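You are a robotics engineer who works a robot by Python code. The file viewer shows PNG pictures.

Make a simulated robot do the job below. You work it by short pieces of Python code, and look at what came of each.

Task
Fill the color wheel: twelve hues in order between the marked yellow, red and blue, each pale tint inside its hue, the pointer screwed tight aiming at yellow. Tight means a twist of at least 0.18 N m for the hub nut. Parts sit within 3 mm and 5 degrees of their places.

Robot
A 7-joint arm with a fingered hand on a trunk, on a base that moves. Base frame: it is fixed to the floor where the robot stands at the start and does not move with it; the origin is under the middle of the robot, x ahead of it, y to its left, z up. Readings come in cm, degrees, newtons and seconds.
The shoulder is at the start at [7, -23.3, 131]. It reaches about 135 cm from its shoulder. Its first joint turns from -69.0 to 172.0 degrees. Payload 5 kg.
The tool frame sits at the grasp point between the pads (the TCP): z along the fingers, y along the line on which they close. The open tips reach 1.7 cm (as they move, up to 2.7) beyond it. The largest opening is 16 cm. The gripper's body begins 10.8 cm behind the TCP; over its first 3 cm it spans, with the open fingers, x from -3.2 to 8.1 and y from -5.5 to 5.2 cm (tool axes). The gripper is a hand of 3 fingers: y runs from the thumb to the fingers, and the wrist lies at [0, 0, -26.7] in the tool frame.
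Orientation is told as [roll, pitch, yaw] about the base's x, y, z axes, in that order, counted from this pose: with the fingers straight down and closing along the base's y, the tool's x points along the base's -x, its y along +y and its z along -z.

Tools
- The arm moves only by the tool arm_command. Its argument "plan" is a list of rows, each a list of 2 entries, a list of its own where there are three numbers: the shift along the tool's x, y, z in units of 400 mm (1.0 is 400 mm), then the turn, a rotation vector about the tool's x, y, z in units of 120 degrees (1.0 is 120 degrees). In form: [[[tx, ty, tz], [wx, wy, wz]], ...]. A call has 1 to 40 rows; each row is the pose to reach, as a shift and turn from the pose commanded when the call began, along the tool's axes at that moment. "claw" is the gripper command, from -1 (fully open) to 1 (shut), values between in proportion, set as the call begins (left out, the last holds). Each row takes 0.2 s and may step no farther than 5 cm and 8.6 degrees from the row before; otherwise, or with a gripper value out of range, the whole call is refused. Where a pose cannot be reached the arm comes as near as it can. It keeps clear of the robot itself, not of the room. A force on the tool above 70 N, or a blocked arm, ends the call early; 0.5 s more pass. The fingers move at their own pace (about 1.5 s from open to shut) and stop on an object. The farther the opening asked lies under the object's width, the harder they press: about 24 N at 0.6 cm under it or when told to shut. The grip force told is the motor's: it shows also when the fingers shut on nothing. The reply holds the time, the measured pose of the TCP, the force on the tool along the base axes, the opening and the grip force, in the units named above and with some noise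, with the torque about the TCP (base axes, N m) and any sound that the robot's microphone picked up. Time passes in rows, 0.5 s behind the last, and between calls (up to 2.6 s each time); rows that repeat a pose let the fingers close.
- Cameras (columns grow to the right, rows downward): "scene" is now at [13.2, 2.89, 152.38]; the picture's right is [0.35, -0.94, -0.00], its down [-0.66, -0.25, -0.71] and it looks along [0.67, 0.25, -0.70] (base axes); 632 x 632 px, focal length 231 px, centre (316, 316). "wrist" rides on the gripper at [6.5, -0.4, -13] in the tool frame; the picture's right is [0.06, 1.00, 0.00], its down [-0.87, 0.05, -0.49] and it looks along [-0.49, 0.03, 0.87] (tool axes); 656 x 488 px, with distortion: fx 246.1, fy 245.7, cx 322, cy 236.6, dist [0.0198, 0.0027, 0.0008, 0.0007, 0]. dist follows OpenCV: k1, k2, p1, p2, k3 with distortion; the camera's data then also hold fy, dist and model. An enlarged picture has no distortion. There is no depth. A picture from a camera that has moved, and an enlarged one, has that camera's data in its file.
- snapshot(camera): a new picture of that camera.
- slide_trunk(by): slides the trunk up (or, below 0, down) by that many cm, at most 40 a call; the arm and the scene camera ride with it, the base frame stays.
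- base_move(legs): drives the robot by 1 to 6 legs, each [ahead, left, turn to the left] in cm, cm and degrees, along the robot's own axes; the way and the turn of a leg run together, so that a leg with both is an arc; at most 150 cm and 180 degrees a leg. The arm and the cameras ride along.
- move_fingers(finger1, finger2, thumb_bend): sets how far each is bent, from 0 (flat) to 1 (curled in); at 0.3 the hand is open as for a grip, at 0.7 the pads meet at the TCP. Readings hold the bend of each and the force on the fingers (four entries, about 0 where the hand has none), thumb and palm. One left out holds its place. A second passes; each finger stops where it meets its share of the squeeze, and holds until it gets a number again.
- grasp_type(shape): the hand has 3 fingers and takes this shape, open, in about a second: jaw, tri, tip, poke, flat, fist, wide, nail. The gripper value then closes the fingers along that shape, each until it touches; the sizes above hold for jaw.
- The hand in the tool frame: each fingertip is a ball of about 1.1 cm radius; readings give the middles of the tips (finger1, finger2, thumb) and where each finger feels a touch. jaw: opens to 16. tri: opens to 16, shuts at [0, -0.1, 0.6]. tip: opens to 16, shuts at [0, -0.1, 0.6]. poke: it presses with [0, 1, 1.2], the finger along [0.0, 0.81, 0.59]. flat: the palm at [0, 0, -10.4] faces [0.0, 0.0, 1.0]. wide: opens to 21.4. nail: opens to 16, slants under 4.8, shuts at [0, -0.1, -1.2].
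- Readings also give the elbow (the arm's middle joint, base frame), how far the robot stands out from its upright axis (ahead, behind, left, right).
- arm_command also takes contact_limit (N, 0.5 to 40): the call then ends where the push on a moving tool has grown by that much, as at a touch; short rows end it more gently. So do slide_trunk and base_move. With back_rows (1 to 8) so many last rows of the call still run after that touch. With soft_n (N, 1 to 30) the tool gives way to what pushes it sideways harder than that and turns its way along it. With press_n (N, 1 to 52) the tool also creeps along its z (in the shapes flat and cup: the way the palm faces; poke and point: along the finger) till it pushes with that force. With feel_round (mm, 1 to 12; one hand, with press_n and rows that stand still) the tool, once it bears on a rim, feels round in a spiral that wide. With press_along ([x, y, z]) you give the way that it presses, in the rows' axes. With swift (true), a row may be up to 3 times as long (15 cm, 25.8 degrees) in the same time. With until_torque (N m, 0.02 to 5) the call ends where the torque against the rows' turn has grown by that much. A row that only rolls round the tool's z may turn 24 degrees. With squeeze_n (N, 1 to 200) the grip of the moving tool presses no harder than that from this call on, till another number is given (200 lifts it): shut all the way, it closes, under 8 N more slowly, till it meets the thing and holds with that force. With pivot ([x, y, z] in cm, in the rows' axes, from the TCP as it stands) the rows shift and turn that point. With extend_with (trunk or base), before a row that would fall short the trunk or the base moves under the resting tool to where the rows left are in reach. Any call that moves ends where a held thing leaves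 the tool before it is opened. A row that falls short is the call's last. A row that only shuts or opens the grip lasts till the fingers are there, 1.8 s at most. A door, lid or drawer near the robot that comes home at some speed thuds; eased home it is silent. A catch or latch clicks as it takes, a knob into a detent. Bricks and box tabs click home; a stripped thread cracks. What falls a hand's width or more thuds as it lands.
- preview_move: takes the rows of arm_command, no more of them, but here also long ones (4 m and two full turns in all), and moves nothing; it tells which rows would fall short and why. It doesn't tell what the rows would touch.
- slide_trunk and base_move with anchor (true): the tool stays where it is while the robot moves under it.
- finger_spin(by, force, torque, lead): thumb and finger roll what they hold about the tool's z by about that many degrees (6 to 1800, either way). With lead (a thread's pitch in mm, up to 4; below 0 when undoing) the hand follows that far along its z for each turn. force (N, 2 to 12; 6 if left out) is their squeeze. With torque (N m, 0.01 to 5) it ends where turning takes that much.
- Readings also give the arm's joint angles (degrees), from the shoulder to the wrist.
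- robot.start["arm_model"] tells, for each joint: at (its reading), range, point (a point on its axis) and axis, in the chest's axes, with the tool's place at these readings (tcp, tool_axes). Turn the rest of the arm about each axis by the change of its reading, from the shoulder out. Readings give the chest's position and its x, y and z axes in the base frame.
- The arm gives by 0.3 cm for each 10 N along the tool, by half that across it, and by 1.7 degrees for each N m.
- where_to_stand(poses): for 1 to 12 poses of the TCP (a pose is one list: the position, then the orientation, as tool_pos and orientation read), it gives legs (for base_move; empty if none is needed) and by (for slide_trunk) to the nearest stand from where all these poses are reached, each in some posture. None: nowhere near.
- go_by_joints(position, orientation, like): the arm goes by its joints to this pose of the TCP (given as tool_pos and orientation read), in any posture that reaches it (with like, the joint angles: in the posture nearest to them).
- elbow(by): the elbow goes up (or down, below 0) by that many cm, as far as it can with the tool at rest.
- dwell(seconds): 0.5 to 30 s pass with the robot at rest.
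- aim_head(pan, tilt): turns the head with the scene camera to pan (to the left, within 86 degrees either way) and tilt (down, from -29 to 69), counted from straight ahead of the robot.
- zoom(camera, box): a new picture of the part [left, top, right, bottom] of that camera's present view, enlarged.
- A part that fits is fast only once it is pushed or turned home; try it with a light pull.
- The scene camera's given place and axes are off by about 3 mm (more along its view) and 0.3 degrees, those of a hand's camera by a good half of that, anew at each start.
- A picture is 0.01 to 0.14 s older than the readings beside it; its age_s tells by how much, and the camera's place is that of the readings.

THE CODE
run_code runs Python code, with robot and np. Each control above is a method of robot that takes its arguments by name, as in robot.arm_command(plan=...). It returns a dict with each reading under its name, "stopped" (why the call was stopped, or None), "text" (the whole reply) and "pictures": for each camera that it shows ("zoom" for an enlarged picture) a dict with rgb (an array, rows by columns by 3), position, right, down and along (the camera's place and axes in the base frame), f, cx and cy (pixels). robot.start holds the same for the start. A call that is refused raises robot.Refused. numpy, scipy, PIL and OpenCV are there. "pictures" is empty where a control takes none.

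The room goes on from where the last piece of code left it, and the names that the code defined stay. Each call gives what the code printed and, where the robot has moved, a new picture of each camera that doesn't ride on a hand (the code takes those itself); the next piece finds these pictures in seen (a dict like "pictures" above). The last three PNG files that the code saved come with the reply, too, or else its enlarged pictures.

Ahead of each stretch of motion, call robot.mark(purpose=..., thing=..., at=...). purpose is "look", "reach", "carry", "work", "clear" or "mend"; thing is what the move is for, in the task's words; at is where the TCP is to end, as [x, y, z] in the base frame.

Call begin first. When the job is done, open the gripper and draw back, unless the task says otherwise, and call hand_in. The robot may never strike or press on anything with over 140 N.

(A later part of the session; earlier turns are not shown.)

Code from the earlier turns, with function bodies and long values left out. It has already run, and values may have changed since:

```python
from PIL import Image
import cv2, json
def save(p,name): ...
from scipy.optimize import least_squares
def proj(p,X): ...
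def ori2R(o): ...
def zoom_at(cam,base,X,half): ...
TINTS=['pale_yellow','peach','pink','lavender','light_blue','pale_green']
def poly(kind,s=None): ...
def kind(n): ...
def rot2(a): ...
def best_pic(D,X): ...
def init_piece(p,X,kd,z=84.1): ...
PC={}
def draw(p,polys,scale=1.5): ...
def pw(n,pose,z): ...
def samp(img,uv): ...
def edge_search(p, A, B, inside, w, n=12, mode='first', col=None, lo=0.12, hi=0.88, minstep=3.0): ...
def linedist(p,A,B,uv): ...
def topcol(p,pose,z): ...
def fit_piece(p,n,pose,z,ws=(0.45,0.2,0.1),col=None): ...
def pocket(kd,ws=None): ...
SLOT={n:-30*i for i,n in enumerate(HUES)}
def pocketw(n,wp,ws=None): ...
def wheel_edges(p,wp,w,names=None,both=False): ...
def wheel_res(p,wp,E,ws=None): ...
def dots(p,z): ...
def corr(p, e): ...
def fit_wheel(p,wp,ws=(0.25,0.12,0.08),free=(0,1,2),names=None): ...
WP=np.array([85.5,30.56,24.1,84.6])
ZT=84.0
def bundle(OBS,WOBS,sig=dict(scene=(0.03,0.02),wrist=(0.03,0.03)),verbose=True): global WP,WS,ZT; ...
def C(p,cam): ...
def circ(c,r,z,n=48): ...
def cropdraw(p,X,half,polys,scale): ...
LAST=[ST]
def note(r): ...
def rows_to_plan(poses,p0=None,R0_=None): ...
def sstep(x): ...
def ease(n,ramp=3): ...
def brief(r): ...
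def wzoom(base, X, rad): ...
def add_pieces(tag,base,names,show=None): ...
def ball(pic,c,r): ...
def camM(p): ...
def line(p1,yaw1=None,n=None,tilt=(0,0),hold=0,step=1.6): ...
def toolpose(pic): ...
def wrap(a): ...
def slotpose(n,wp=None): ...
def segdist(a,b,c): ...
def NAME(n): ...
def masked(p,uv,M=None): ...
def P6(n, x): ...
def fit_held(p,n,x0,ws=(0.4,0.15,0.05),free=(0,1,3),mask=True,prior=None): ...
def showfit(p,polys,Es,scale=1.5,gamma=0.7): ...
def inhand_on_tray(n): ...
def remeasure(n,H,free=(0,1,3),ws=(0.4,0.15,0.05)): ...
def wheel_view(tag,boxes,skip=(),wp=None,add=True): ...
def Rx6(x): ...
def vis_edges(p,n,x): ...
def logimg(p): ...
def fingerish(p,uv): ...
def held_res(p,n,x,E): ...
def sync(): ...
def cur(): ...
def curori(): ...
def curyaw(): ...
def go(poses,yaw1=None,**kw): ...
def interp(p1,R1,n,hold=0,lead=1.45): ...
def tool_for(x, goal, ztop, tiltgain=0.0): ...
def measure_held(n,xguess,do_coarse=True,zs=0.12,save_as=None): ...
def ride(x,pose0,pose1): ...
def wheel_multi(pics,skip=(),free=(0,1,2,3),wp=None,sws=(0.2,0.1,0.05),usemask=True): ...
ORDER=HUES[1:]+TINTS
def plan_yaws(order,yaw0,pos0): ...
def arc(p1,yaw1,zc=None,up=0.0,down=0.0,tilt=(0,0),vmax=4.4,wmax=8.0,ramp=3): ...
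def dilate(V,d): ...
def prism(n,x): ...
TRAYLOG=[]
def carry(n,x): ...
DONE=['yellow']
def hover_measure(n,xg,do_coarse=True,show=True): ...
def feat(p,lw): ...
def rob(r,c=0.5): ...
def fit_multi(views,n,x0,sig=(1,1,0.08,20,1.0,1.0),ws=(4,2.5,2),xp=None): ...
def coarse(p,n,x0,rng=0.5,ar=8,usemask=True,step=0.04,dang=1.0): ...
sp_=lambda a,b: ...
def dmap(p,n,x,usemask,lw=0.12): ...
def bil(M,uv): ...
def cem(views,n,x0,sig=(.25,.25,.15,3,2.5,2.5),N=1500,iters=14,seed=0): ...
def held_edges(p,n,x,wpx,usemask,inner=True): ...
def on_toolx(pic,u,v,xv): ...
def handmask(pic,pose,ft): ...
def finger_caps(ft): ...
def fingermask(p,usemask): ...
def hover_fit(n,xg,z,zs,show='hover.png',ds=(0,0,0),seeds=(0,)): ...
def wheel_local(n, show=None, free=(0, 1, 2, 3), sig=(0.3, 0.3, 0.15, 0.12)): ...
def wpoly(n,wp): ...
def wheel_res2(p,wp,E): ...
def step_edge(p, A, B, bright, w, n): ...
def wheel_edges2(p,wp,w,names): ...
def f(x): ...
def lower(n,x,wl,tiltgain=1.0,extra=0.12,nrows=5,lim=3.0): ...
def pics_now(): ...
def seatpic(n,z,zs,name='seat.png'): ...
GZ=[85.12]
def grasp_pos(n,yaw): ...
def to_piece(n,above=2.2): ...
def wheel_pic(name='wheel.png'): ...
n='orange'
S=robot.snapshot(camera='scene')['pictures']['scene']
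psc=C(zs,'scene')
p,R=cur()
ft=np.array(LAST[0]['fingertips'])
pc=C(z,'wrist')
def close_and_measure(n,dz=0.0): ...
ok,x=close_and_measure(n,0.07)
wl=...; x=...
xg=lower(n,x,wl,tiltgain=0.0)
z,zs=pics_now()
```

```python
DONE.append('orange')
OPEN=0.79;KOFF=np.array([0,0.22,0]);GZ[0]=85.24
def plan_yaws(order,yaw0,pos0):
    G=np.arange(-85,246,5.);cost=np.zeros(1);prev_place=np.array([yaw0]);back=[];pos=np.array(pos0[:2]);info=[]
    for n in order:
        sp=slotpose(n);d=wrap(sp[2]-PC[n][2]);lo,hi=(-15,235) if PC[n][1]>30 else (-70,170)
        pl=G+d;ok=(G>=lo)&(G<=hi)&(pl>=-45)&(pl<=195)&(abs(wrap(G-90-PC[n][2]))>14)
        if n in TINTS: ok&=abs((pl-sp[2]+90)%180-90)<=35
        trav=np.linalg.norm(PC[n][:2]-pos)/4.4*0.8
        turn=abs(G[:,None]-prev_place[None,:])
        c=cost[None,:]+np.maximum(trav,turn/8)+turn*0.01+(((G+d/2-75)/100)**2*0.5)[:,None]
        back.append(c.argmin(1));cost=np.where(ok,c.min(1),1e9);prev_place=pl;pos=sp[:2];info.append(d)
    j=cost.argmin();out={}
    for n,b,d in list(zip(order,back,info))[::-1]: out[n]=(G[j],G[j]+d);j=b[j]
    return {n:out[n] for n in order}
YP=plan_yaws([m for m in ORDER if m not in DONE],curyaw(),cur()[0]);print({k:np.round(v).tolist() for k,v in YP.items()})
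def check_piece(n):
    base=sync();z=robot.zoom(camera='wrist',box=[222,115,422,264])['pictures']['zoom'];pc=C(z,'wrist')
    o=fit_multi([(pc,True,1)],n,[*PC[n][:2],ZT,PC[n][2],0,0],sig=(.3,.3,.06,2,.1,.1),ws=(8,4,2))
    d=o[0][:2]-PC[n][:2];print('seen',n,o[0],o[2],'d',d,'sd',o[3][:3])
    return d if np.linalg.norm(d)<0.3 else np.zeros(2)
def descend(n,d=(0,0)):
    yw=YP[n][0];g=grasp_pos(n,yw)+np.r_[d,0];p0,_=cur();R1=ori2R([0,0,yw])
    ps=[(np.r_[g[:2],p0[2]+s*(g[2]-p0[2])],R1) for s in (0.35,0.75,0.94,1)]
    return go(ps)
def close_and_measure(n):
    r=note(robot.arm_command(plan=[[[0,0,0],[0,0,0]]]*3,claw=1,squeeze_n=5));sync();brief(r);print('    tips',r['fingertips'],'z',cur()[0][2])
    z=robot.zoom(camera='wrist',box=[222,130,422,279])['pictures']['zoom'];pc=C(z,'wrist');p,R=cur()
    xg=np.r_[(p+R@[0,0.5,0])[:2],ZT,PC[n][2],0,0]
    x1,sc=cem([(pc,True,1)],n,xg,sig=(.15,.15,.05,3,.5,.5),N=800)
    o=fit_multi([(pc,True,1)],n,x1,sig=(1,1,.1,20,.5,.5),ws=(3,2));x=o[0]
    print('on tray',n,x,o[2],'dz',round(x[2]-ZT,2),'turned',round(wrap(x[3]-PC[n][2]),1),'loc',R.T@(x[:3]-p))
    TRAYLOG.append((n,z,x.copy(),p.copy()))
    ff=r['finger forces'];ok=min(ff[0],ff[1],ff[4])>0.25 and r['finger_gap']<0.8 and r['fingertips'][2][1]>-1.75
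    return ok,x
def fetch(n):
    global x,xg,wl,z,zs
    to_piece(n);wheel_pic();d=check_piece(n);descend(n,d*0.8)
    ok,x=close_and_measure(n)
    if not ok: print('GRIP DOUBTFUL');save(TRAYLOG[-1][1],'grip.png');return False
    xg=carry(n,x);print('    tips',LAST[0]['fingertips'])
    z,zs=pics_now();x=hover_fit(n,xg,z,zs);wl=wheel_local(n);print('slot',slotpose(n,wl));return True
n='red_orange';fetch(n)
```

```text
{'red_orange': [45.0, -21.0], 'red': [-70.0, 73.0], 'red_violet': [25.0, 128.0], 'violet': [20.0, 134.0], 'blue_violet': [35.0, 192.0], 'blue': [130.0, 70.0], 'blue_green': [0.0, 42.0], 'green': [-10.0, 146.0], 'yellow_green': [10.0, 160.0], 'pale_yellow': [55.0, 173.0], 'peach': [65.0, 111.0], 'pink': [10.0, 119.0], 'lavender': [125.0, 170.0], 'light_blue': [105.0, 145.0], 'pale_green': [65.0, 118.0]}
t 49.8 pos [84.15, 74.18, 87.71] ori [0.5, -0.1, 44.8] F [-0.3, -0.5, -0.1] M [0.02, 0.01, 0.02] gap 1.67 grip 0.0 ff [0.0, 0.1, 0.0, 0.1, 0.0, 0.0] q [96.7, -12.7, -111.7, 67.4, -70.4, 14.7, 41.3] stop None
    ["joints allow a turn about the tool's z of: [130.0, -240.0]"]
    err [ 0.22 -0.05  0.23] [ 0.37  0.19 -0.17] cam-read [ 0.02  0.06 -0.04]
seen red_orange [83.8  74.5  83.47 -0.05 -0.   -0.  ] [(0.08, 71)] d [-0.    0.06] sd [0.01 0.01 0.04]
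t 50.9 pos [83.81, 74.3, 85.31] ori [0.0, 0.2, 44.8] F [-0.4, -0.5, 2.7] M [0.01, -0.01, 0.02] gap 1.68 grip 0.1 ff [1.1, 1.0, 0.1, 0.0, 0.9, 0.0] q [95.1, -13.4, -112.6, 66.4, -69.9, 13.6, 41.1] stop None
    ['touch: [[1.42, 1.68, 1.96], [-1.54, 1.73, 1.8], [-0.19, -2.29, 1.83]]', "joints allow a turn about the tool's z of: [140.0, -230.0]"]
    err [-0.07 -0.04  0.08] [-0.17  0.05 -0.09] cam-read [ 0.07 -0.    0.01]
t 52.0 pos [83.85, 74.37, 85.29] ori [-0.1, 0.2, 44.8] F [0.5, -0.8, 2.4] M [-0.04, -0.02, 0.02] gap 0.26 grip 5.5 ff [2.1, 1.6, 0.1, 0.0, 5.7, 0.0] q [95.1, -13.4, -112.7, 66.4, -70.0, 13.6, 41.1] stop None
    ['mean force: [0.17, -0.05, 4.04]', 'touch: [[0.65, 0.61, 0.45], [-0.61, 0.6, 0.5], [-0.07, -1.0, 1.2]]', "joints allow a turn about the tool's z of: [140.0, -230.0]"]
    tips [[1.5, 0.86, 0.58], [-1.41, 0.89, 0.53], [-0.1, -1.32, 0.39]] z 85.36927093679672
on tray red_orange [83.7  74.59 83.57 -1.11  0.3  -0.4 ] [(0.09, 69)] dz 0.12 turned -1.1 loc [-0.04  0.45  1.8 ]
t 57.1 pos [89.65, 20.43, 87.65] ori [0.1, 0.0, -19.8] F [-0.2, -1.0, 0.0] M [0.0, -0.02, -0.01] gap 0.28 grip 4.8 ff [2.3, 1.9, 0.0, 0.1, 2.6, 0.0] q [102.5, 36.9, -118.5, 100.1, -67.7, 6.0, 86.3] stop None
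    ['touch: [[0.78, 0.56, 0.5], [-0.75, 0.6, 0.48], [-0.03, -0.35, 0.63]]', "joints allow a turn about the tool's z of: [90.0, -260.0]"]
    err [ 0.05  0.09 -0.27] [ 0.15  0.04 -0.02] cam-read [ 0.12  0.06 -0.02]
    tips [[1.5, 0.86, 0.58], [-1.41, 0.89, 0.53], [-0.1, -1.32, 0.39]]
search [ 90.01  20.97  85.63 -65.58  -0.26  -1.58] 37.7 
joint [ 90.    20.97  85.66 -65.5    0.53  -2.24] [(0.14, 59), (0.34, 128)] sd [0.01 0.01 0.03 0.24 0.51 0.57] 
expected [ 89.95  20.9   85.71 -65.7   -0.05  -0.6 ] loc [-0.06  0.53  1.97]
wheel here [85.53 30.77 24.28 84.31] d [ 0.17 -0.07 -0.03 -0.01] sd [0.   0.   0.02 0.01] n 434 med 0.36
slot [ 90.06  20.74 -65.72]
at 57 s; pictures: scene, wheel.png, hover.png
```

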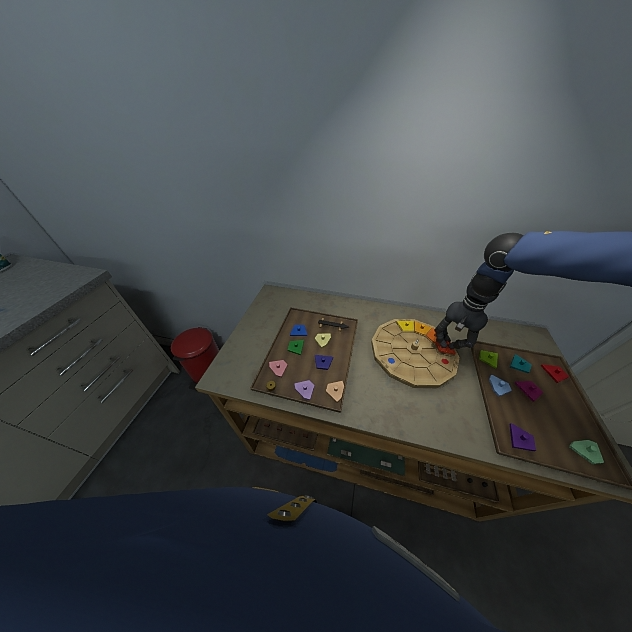

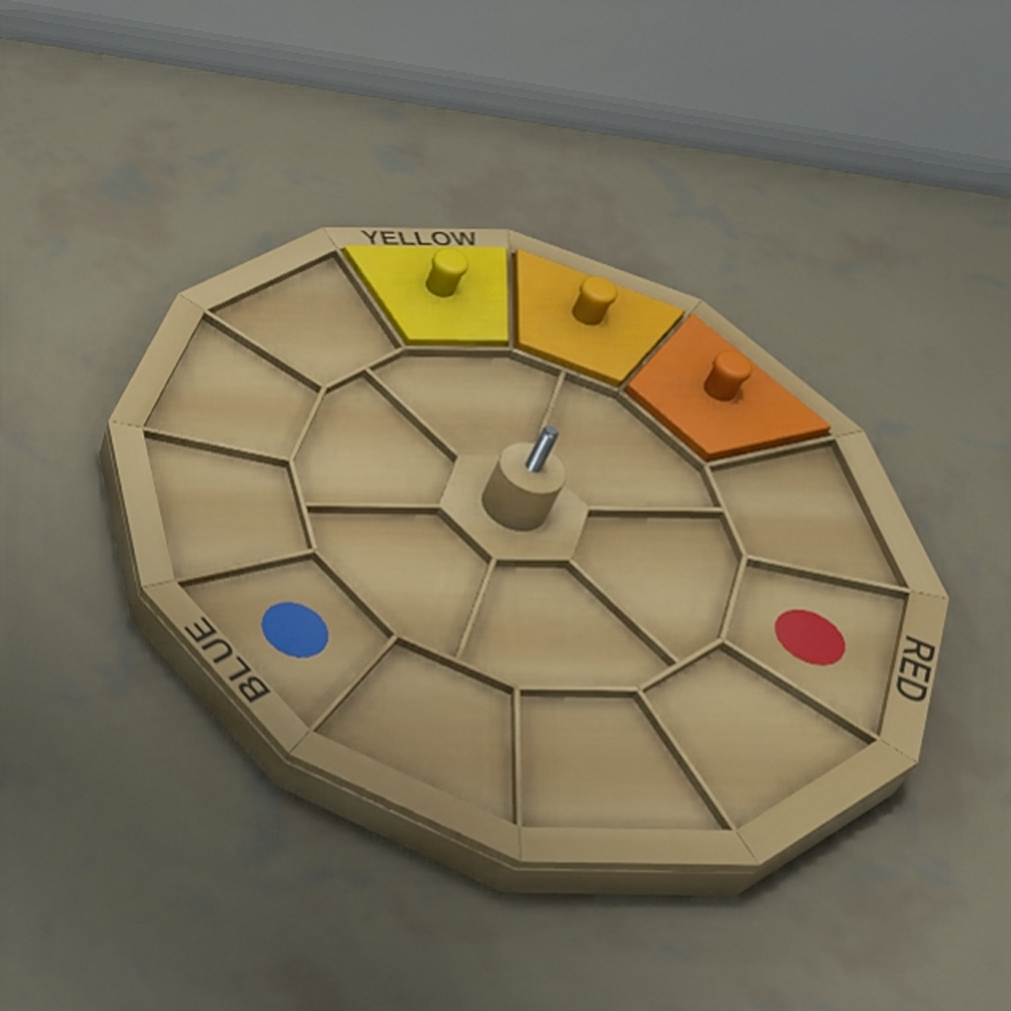

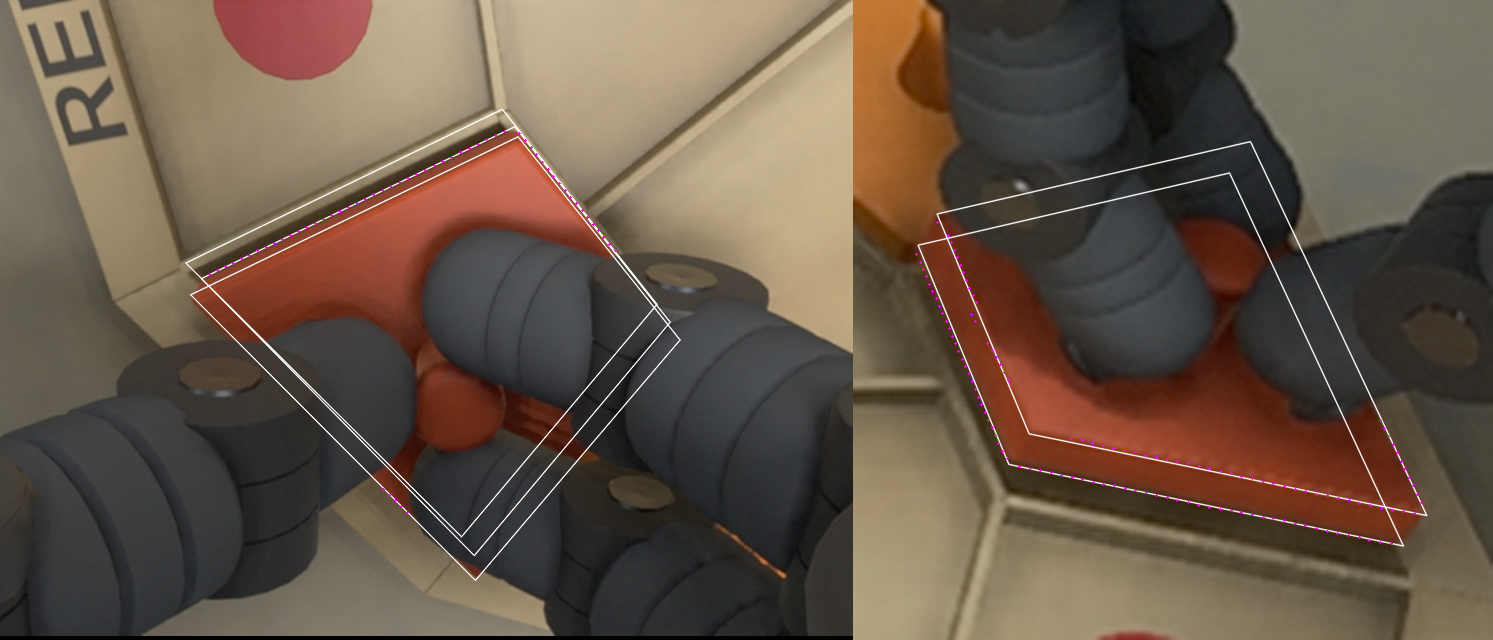

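```python
def wheel_scene(zs,n=None):
    pc=C(zs,'scene');m=handmask(pc,cur(),LAST[0]['fingertips'])
    solids=[prism(d,np.array([*slotpose(d)[:2],WP[3]+.3,slotpose(d)[2],0,0]))[0] for d in DONE]
    solids+=[np.vstack([circ(slotpose(d),.75,WP[3]+.3),circ(slotpose(d),.75,WP[3]+2.1)]) for d in DONE]
    if n:
        sp=slotpose(n);T,Bt=prism(n,np.array([*sp[:2],cur()[0][2]-1.9,sp[2],0,0]));solids.append(T.mean(0)+(np.vstack([T,Bt])-T.mean(0))*1.12)
    solids+=[np.vstack([circ(WP,1.3,WP[3]),circ(WP,1.3,WP[3]+2.4)]),np.vstack([circ(WP,.4,WP[3]+2),circ(WP,.4,WP[3]+4.6)])]
    for X in solids: cv2.fillConvexPoly(m,cv2.convexHull(proj(pc,X).astype(np.int32)),1)
    m=cv2.dilate(m,np.ones((5,5),np.uint8));w=WP.copy();q=dict(pc);q['rgb']=feat(pc,1.0)*130
    for sw in (0.2,0.1):
        E=wheel_edges2(q,w,sw,[d for d in SLOT if d not in DONE and d!=n])
        E=[(k,e[m[np.clip(e[:,1].astype(int),0,631),np.clip(e[:,0].astype(int),0,631)]==0]) for k,e in E];E=[(k,e) for k,e in E if len(e)]
        s=least_squares(lambda y:rob(wheel_res2(pc,np.r_[y,w[3]],E),0.6),w[:3]);w[:3]=s.x
    print('wheel in scene',w,len(s.fun),round(float(np.median(abs(s.fun))),2));return w
def measure_hover(n,xg):
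    global x,wl,z,zs
    z,zs=pics_now();wl=wheel_local(n);w2=wheel_scene(zs,n)
    x=hover_fit(n,xg,z,zs,ds=np.r_[wl[:2]-w2[:2],wl[3]-w2[3]]);print('slot',slotpose(n,wl))
def fetch(n):
    global x,xg
    to_piece(n);wheel_pic();d=check_piece(n);descend(n,d*0.8)
    ok,x=close_and_measure(n)
    if not ok: print('GRIP DOUBTFUL');save(TRAYLOG[-1][1],'grip.png');return False
    xg=carry(n,x);print('    tips',LAST[0]['fingertips'])
    measure_hover(n,xg);return True
def put(n,tiltgain=None):
    global xg
    if tiltgain is None: tiltgain=0.7 if np.hypot(*x[4:6])>2.5 else 0.0
    xx=x.copy()
    if tiltgain==0: xx[:2]+=(Rx6(x)@[0,0,-0.6])[:2]
    xg=lower(n,xx,wl,tiltgain=tiltgain);z,zs=pics_now();seatpic(n,z,zs)
    return xg[2]-wl[3]-0.3
measure_hover(n,xg)
if np.linalg.norm(x[:2]-[90.0,20.97])<0.15: put(n)
```

```text
wheel here [85.53 30.77 24.28 84.31] d [ 0.17 -0.07 -0.03 -0.01] sd [0.   0.   0.02 0.01] n 434 med 0.36
wheel in scene [85.36 30.85 24.3  84.33] 649 0.2
search [ 89.99  20.96  85.77 -65.41   0.7   -0.08] 39.3 
joint [ 89.98  20.96  85.78 -65.28   0.91   0.06] [(0.11, 64), (0.21, 133)] sd [0.01 0.01 0.02 0.22 0.44 0.51] 
expected [ 89.95  20.9   85.71 -65.7   -0.05  -0.6 ] loc [-0.04  0.51  1.85]
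slot [ 90.06  20.74 -65.72]
t 58.7 pos [89.7, 20.22, 86.69] ori [0.1, 0.0, -19.8] F [1.1, 0.3, 0.0] M [0.02, -0.02, 0.01] gap 0.27 grip 4.7 ff [2.6, 2.4, 0.0, 0.1, 2.5, 0.0] q [101.8, 37.0, -118.6, 99.7, -67.3, 5.4, 85.9] stop stopped in row 5: the force on the tool changed by as much as was asked; the commanded pose now lies on the row's line, as far along as the tool got
    ['touch: [[0.76, 0.67, 0.52], [-0.67, 0.58, 0.48], [-0.04, -0.17, 0.47]]', "joints allow a turn about the tool's z of: [90.0, -260.0]", "stopped in row 5: the force on the tool changed by as much as was asked; the commanded pose now lies on the row's line, as far along as the tool got"]
    err [-0.12 -0.05  0.47] [ 0.02 -0.02  0.49] cam-read [ 0.02 -0.02  0.12]
expected [ 89.94  20.68  84.96 -65.23   0.93   0.04] slot [ 90.06  20.74 -65.72] top above seat 0.35 touch [[0.76, 0.67, 0.52], [-0.67, 0.58, 0.48], [-0.04, -0.17, 0.47]]
at 59 s; pictures: scene, hover.png, seat.png
```

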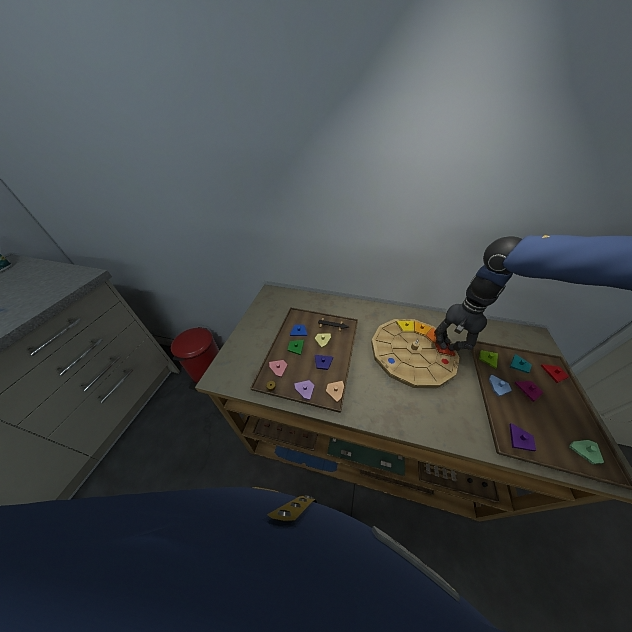

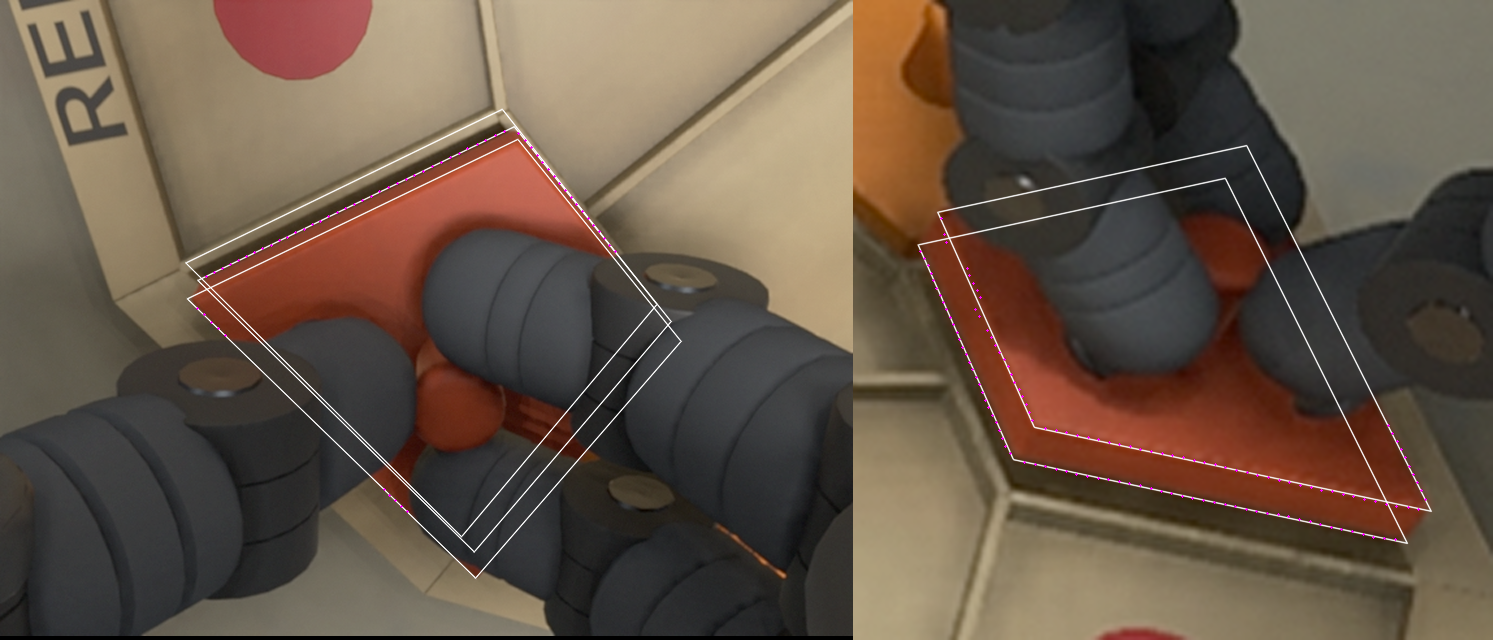

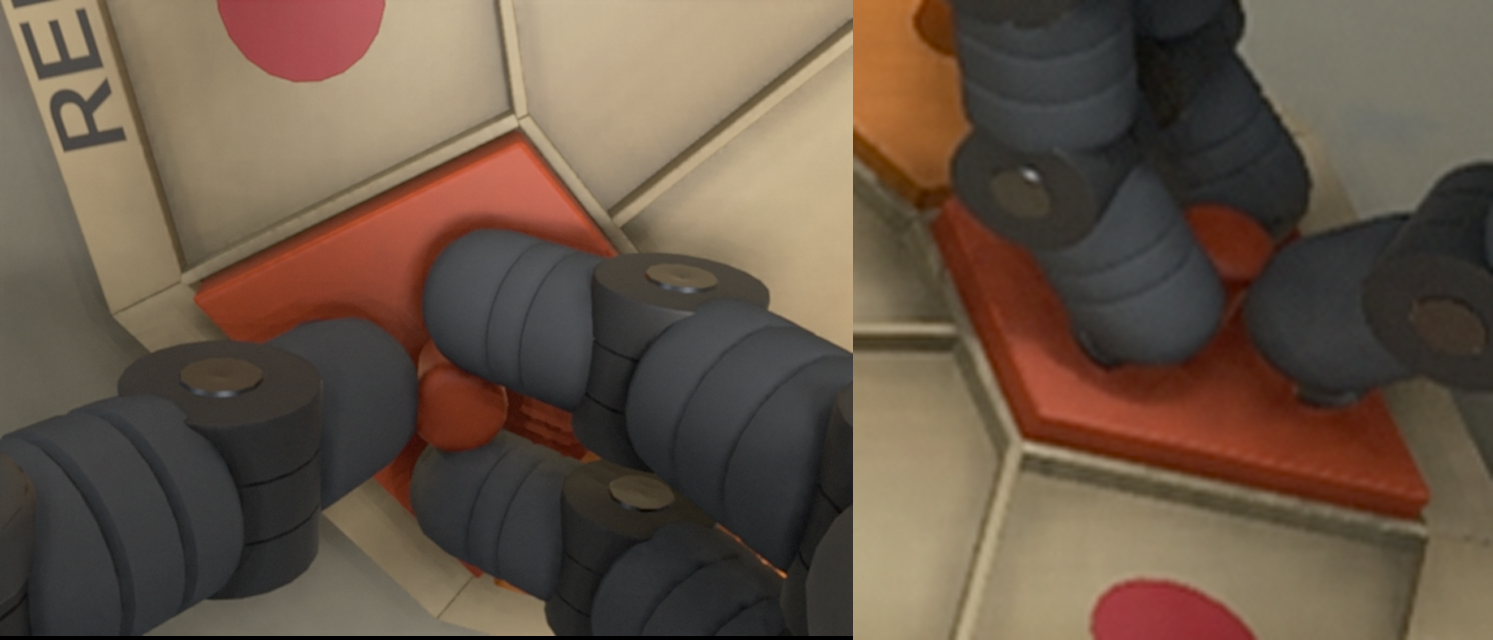

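```python
def sink(dz,dxy=(0,0),lim=5,nr=2):
    global xg
    p0,Ra=cur();pose0=cur()
    r=go([(p0+np.r_[dxy,0]*min(1,2*(i+1)/nr)-[0,0,dz*(i+1)/nr],Ra) for i in range(nr)],contact_limit=lim)
    xg=ride(xg,pose0,cur());print('top above seat',round(xg[2]-wl[3]-0.3,2),r.get('touch'))
    z,zs=pics_now();seatpic(n,z,zs)
sink(0.42,(0.04,0.02))
```

```text
t 59.9 pos [89.74, 20.28, 86.49] ori [0.0, 0.0, -19.8] F [-0.2, -1.0, 0.4] M [-0.04, 0.0, 0.01] gap 0.27 grip 5.1 ff [2.6, 2.2, 0.0, 0.0, 4.5, 0.1] q [101.6, 36.9, -118.5, 99.4, -67.4, 5.4, 85.8] stop stopped in row 2: the force on the tool changed by as much as was asked; the commanded pose now lies on the row's line, as far along as the tool got
    ['touch: [[0.68, 0.6, 0.46], [-0.73, 0.58, 0.52], [0.01, -0.72, 1.07]]', "joints allow a turn about the tool's z of: [90.0, -260.0]", "stopped in row 2: the force on the tool changed by as much as was asked; the commanded pose now lies on the row's line, as far along as the tool got"]
    err [0.03 0.07 0.11] [-0.1   0.1  -0.02] cam-read [0.05 0.01 0.01]
top above seat 0.04 [[0.68, 0.6, 0.46], [-0.73, 0.58, 0.52], [0.01, -0.72, 1.07]]
at 60 s; pictures: scene, seat.png
```

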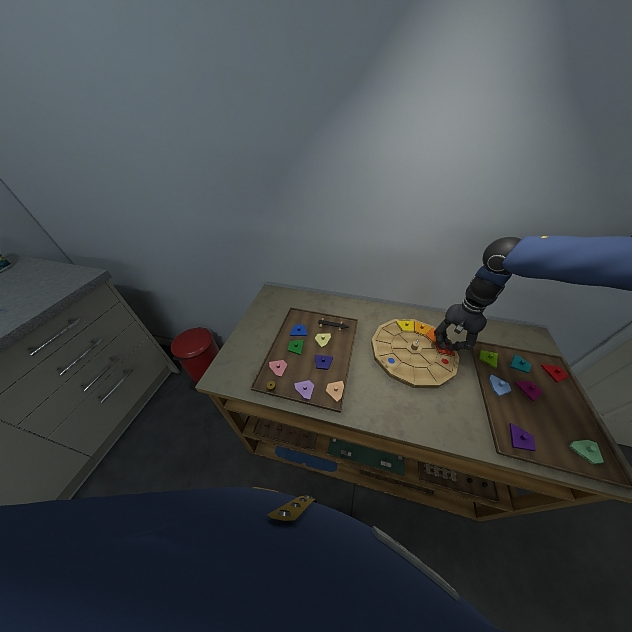

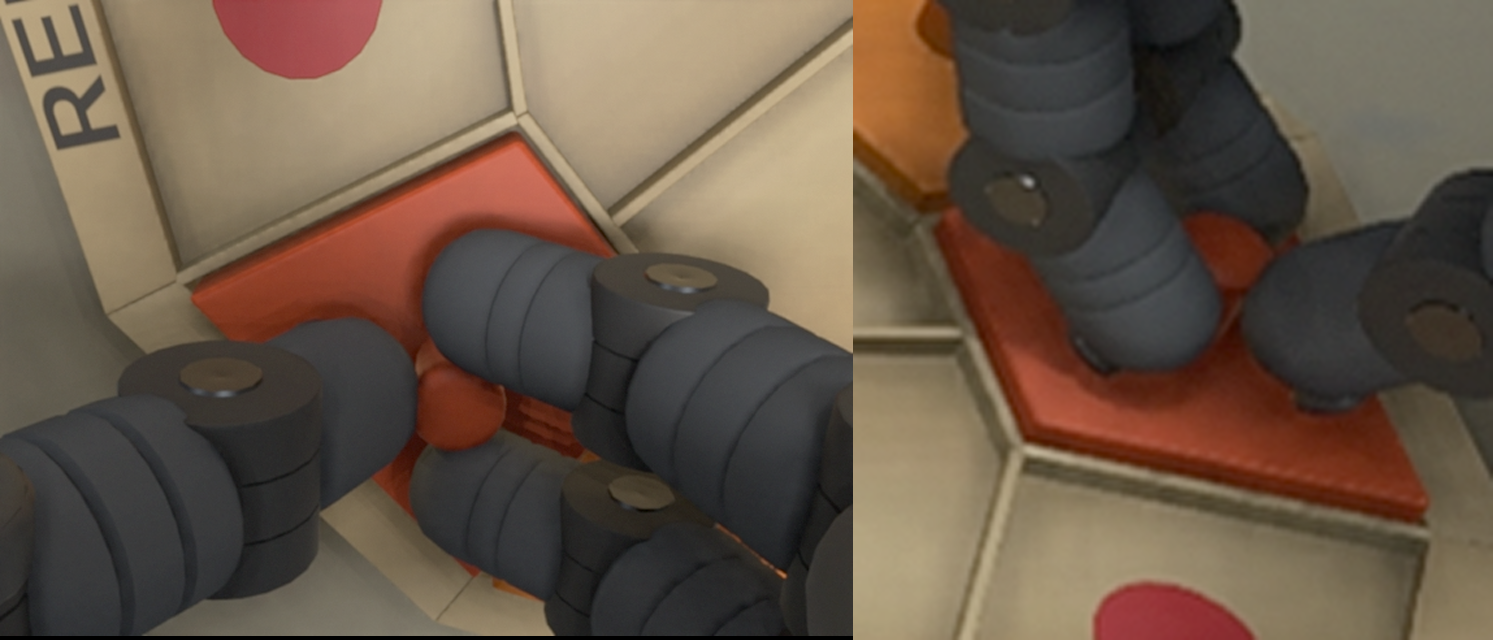

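```python
DONE.append('red_orange')
def put(n,tiltgain=None):
    global xg
    if tiltgain is None: tiltgain=0.7 if np.hypot(*x[4:6])>2.5 else 0.0
    xx=x.copy()
    if tiltgain==0: xx[:2]+=(Rx6(x)@[0,0,-0.6])[:2]
    xg=lower(n,xx,wl,tiltgain=tiltgain,extra=0.04,lim=9);z,zs=pics_now();seatpic(n,z,zs)
    return xg[2]-wl[3]-0.3
GZ[0]=85.26
n='red';fetch(n)
```

```text
t 63.8 pos [95.59, -14.54, 87.25] ori [0.2, 0.0, -70.1] F [-0.1, 1.1, -0.5] M [0.01, -0.03, 0.0] gap 1.64 grip 0.1 ff [0.0, 0.0, 0.1, 0.1, 0.0, 0.0] q [102.4, 56.0, -120.2, 81.1, -71.0, 9.4, 99.8] stop None
    ["joints allow a turn about the tool's z of: [70.0, -280.0]"]
    err [-0.12 -0.02 -0.1 ] [ 0.22 -0.18 -0.03] cam-read [0.09 0.1  0.11]
seen red [ 96.11 -14.29  83.44 121.08   0.    -0.  ] [(0.06, 15)] d [0.11 0.05] sd [0.05 0.06 0.06]
t 64.9 pos [95.69, -14.35, 85.28] ori [0.2, 0.0, -70.1] F [0.1, -0.2, 1.8] M [0.0, 0.01, -0.01] gap 1.64 grip 0.0 ff [0.0, 0.0, 0.0, 0.1, 1.0, 0.0] q [101.4, 55.1, -121.4, 80.4, -69.0, 9.6, 100.0] stop None
    ['touch: [-, -, [-0.01, -2.38, 1.97]]', "joints allow a turn about the tool's z of: [70.0, -280.0]"]
    err [0.01 0.16 0.17] [ 0.03 -0.19  0.03] cam-read [0.2  0.14 0.15]
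t 66.3 pos [95.66, -14.4, 85.28] ori [0.2, 0.0, -70.1] F [-0.2, 0.4, 0.0] M [-0.02, -0.01, 0.01] gap 0.0 grip 2.7 ff [2.3, 4.6, 0.0, 0.1, 3.5, 0.1] q [101.5, 55.2, -121.4, 80.4, -69.0, 9.5, 100.0] stop None
    ['mean force: [-0.39, -0.26, 1.24]', 'touch: [[0.62, 0.91, 0.59], [-0.72, 1.01, 0.94], [-0.04, -0.06, 0.63]]', "joints allow a turn about the tool's z of: [70.0, -280.0]"]
    tips [[1.55, 1.02, 0.55], [-1.49, 1.33, 0.62], [-0.02, -0.97, 0.59]] z 85.41740766059607
on tray red [ 96.65 -14.14  83.49 123.34   0.02   0.11] [(0.04, 69)] dz 0.04 turned 2.1 loc [-0.16  0.78  1.93]
t 71.5 pos [85.14, 19.5, 87.8] ori [0.1, 0.1, 70.6] F [-0.5, 0.5, 0.2] M [-0.01, -0.05, -0.02] gap 0.0 grip 3.0 ff [2.4, 3.7, 0.1, 0.0, 3.2, 0.1] q [108.1, 37.4, -126.6, 107.4, -62.0, 6.0, 0.9] stop None
    ['touch: [[0.63, 0.78, 0.62], [-0.63, 0.97, 0.58], [-0.02, 0.0, 0.63]]', "joints allow a turn about the tool's z of: [170.0, -170.0]"]
    err [ 0.34 -0.01 -0.11] [-0.06 -0.1  -0.41] cam-read [ 0.17 -0.03  0.04]
    tips [[1.55, 1.02, 0.55], [-1.57, 1.19, 0.74], [0.04, -0.87, 0.47]]
wheel here [85.42 30.85 24.33 84.42] d [0.05 0.01 0.02 0.09] sd [0.01 0.01 0.05 0.01] n 250 med 0.38
wheel in scene [85.37 30.85 24.31 84.33] 609 0.2
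search [ 84.61  19.84  85.92 -97.49  -1.12   0.64] 39.4 
joint [ 84.62  19.83  85.94 -97.52  -1.73   0.23] [(0.25, 68), (0.33, 110)] sd [0.01 0.01 0.01 0.17 0.37 0.51] 
expected [ 84.63  19.88  85.86 -96.09  -0.27  -0.35] loc [-0.11  0.77  1.89]
slot [ 84.33  19.9  -95.67]
at 72 s; pictures: scene, wheel.png, hover.png
```

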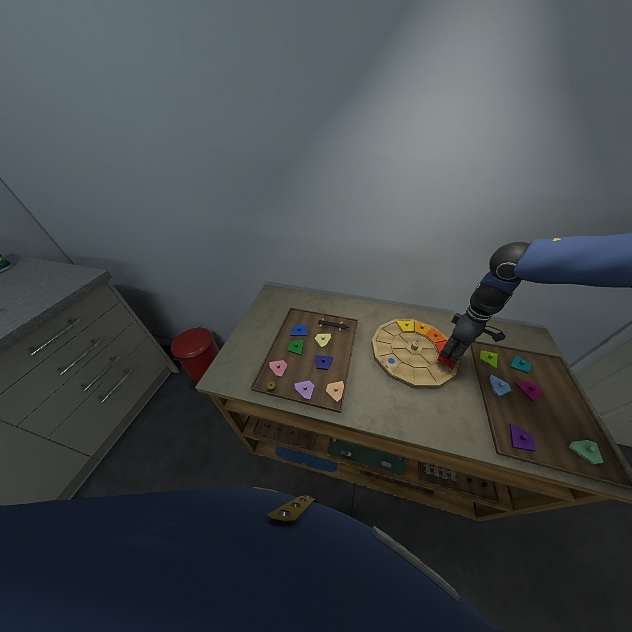

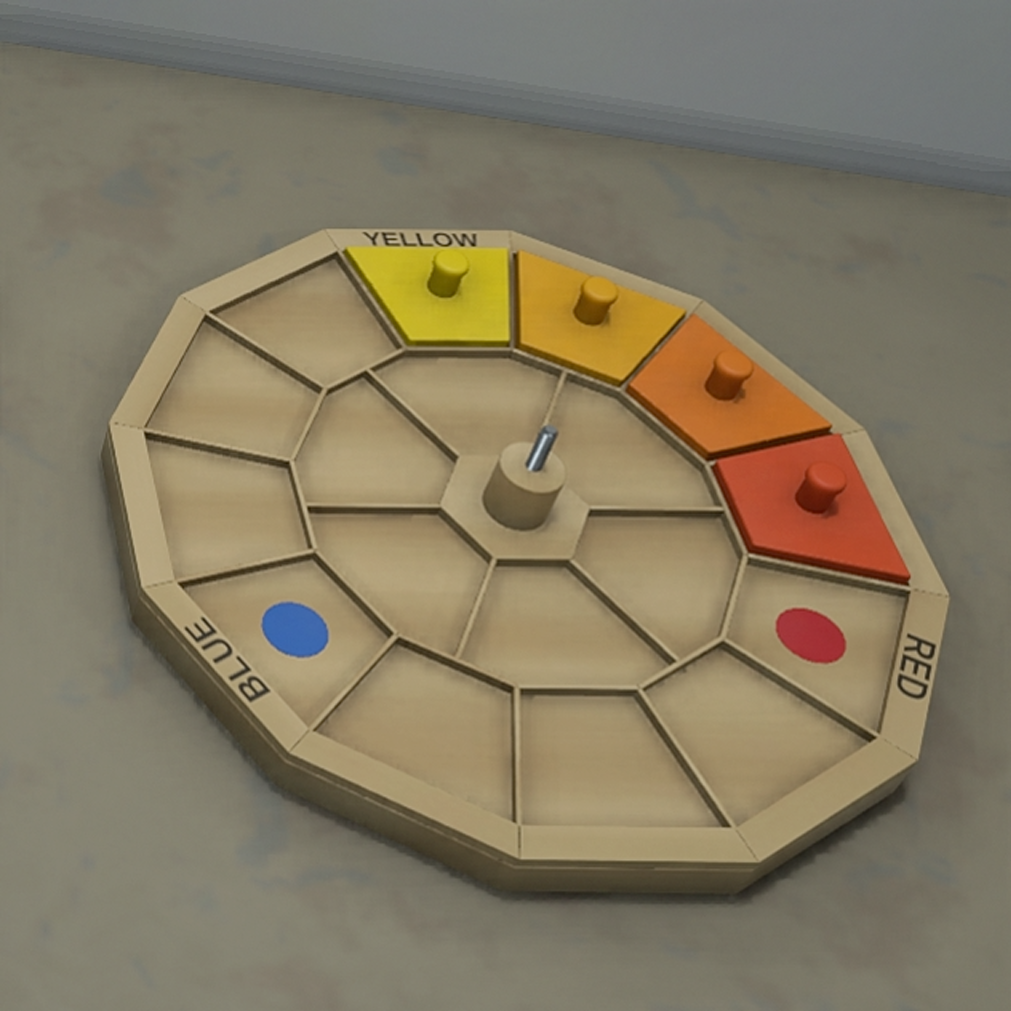

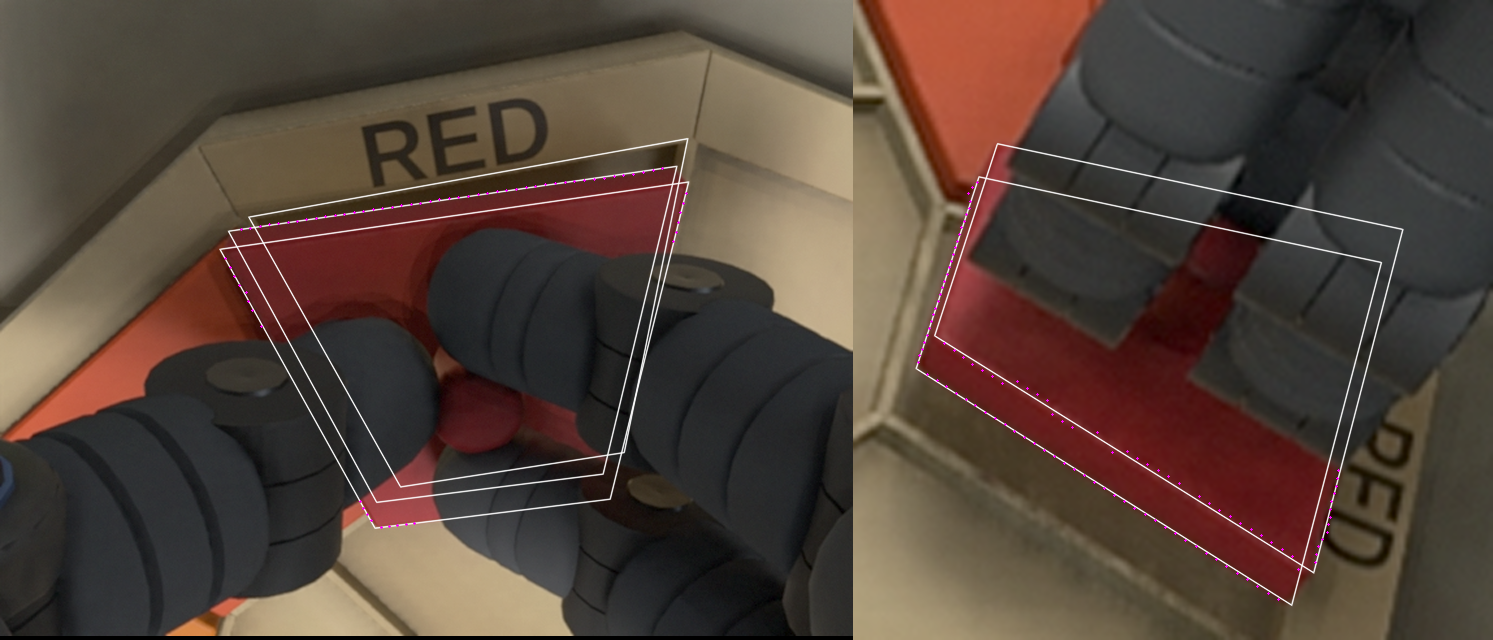

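```python
put(n)
```

```text
t 72.9 pos [84.89, 19.48, 86.65] ori [0.1, 0.0, 72.4] F [1.0, -1.2, 2.8] M [0.01, -0.02, 0.01] gap 0.0 grip 4.1 ff [2.7, 5.1, 0.0, 0.0, 5.4, 0.1] q [107.2, 37.4, -126.8, 107.5, -61.4, 5.3, -0.8] stop None
    ['touch: [[0.72, 0.84, 0.63], [-0.96, 0.9, 0.91], [0.02, -0.19, 0.77]]', "joints allow a turn about the tool's z of: [180.0, -170.0]"]
    err [-0.23  0.03  0.01] [-0.02  0.28  0.05] cam-read [-0.08  0.12 -0.07]
expected [ 84.09  19.92  84.69 -95.62  -1.75   0.45] slot [ 84.33  19.9  -95.67] top above seat -0.03 touch [[0.72, 0.84, 0.63], [-0.96, 0.9, 0.91], [0.02, -0.19, 0.77]]
at 73 s; pictures: scene, seat.png
```

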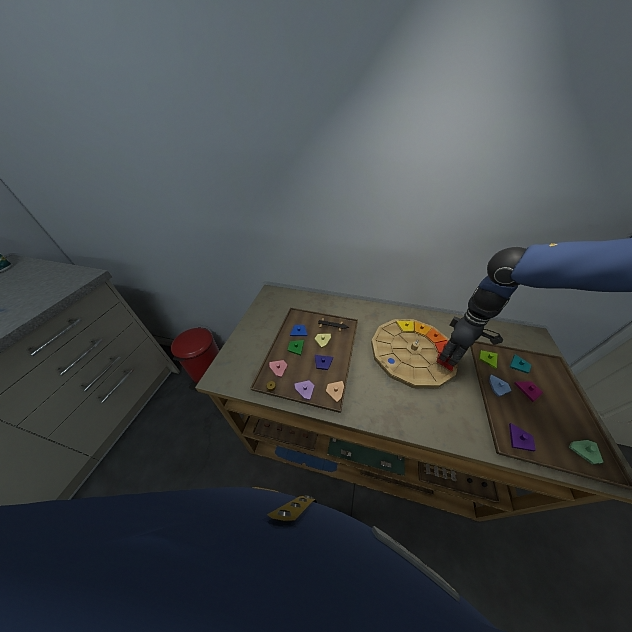

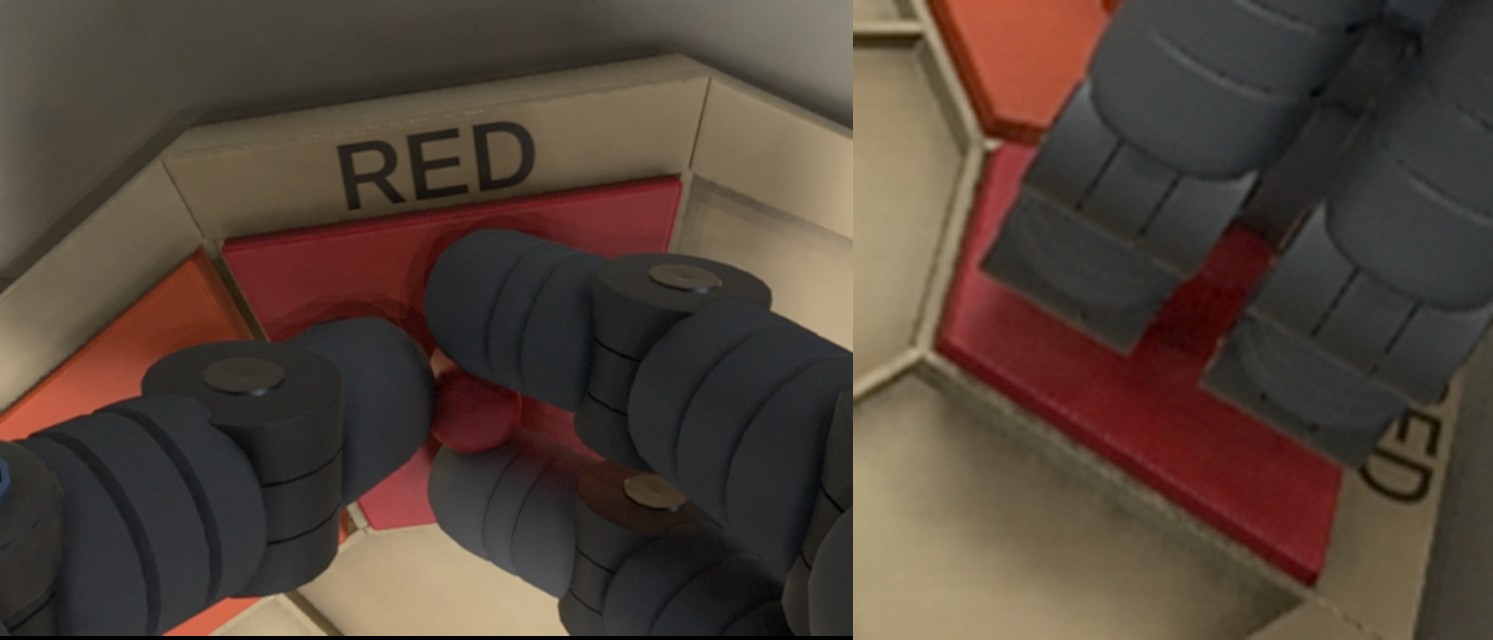

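```python
DONE.append('red')
n='red_violet';fetch(n)
```

```text
t 76.4 pos [85.1, -5.89, 87.36] ori [0.1, -0.1, 25.2] F [-0.4, 0.3, 0.5] M [-0.02, 0.03, 0.01] gap 1.78 grip 0.0 ff [0.1, 0.0, 0.0, 0.0, 0.0, 0.0] q [108.9, 59.3, -126.4, 102.6, -68.4, 4.7, 20.6] stop None
    ["joints allow a turn about the tool's z of: [150.0, -190.0]"]
    err [-0.1  -0.16  0.03] [ 0.03 -0.03  0.22] cam-read [0.   0.03 0.13]
seen red_violet [ 85.07  -5.59  83.51 131.49  -0.01   0.  ] [(0.13, 62)] d [-0.04 -0.09] sd [0.01 0.01 0.03]
t 77.4 pos [85.23, -5.63, 85.32] ori [0.1, 0.0, 24.7] F [-0.3, 0.2, 0.7] M [-0.02, -0.03, -0.01] gap 1.78 grip 0.0 ff [0.0, 0.3, 0.0, 0.0, 1.0, 0.1] q [106.8, 58.7, -126.3, 101.7, -66.9, 3.8, 20.9] stop None
    ['touch: [-, -, [0.13, -2.31, 1.88]]', "joints allow a turn about the tool's z of: [150.0, -190.0]"]
    err [ 0.12  0.22 -0.01] [ 0.07  0.15 -0.22] cam-read [ 0.06  0.07 -0.07]
t 78.5 pos [85.24, -5.64, 85.3] ori [0.1, -0.1, 24.7] F [0.3, -0.8, 1.0] M [-0.05, 0.01, -0.01] gap 0.37 grip 5.0 ff [1.5, 0.5, 0.0, 0.0, 2.7, 0.1] q [106.8, 58.7, -126.3, 101.7, -66.9, 3.8, 20.9] stop None
    ['mean force: [-0.15, -0.47, 1.89]', 'touch: [[0.72, 0.68, 0.43], [-0.61, 0.51, 0.47], [0.12, -0.96, 1.21]]', "joints allow a turn about the tool's z of: [150.0, -190.0]"]
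    tips [[1.47, 1.1, 0.63], [-1.45, 0.81, 0.53], [0.0, -1.39, 0.44]] z 85.23084841922825
on tray red_violet [ 85.09  -5.28  83.42 129.43  -0.06   0.34] [(0.11, 62)] dz -0.03 turned -2.2 loc [0.07 0.35 1.82]
t 82.7 pos [79.23, 22.08, 87.54] ori [0.0, 0.3, 129.6] F [0.2, 0.5, -0.3] M [0.01, 0.08, 0.0] gap 0.34 grip 4.7 ff [2.8, 1.1, 0.0, 0.0, 2.6, 0.1] q [108.6, 37.1, -126.2, 115.5, -61.8, 2.7, -50.5] stop None
    ['touch: [[0.64, 0.74, 0.66], [-0.61, 0.62, 0.52], [0.16, -0.34, 0.67]]', "joints allow a turn about the tool's z of: [220.0, -120.0]"]
    err [ 0.08 -0.23 -0.1 ] [-0.16 -0.25 -0.02] cam-read [ 0.02 -0.12  0.13]
    tips [[1.47, 1.1, 0.63], [-1.45, 0.81, 0.53], [0.0, -1.31, 0.37]]
wheel here [85.32 30.62 24.28 84.42] d [-0.05 -0.22 -0.03  0.1 ] sd [0.   0.01 0.04 0.01] n 241 med 0.26
wheel in scene [85.36 30.85 24.31 84.33] 523 0.21
search [  78.92   21.67   85.81 -125.34    0.82   -0.69] 42.0 
joint [  78.92   21.67   85.81 -125.26    0.56   -1.24] [(0.1, 62), (0.22, 121)] sd [0.01 0.01 0.02 0.17 0.47 0.44] 
expected [  79.04   21.67   85.88 -125.71   -0.34   -0.42] loc [-0.    0.44  1.85]
slot [  78.89   21.68 -125.72]
at 83 s; pictures: scene, wheel.png, hover.png
```

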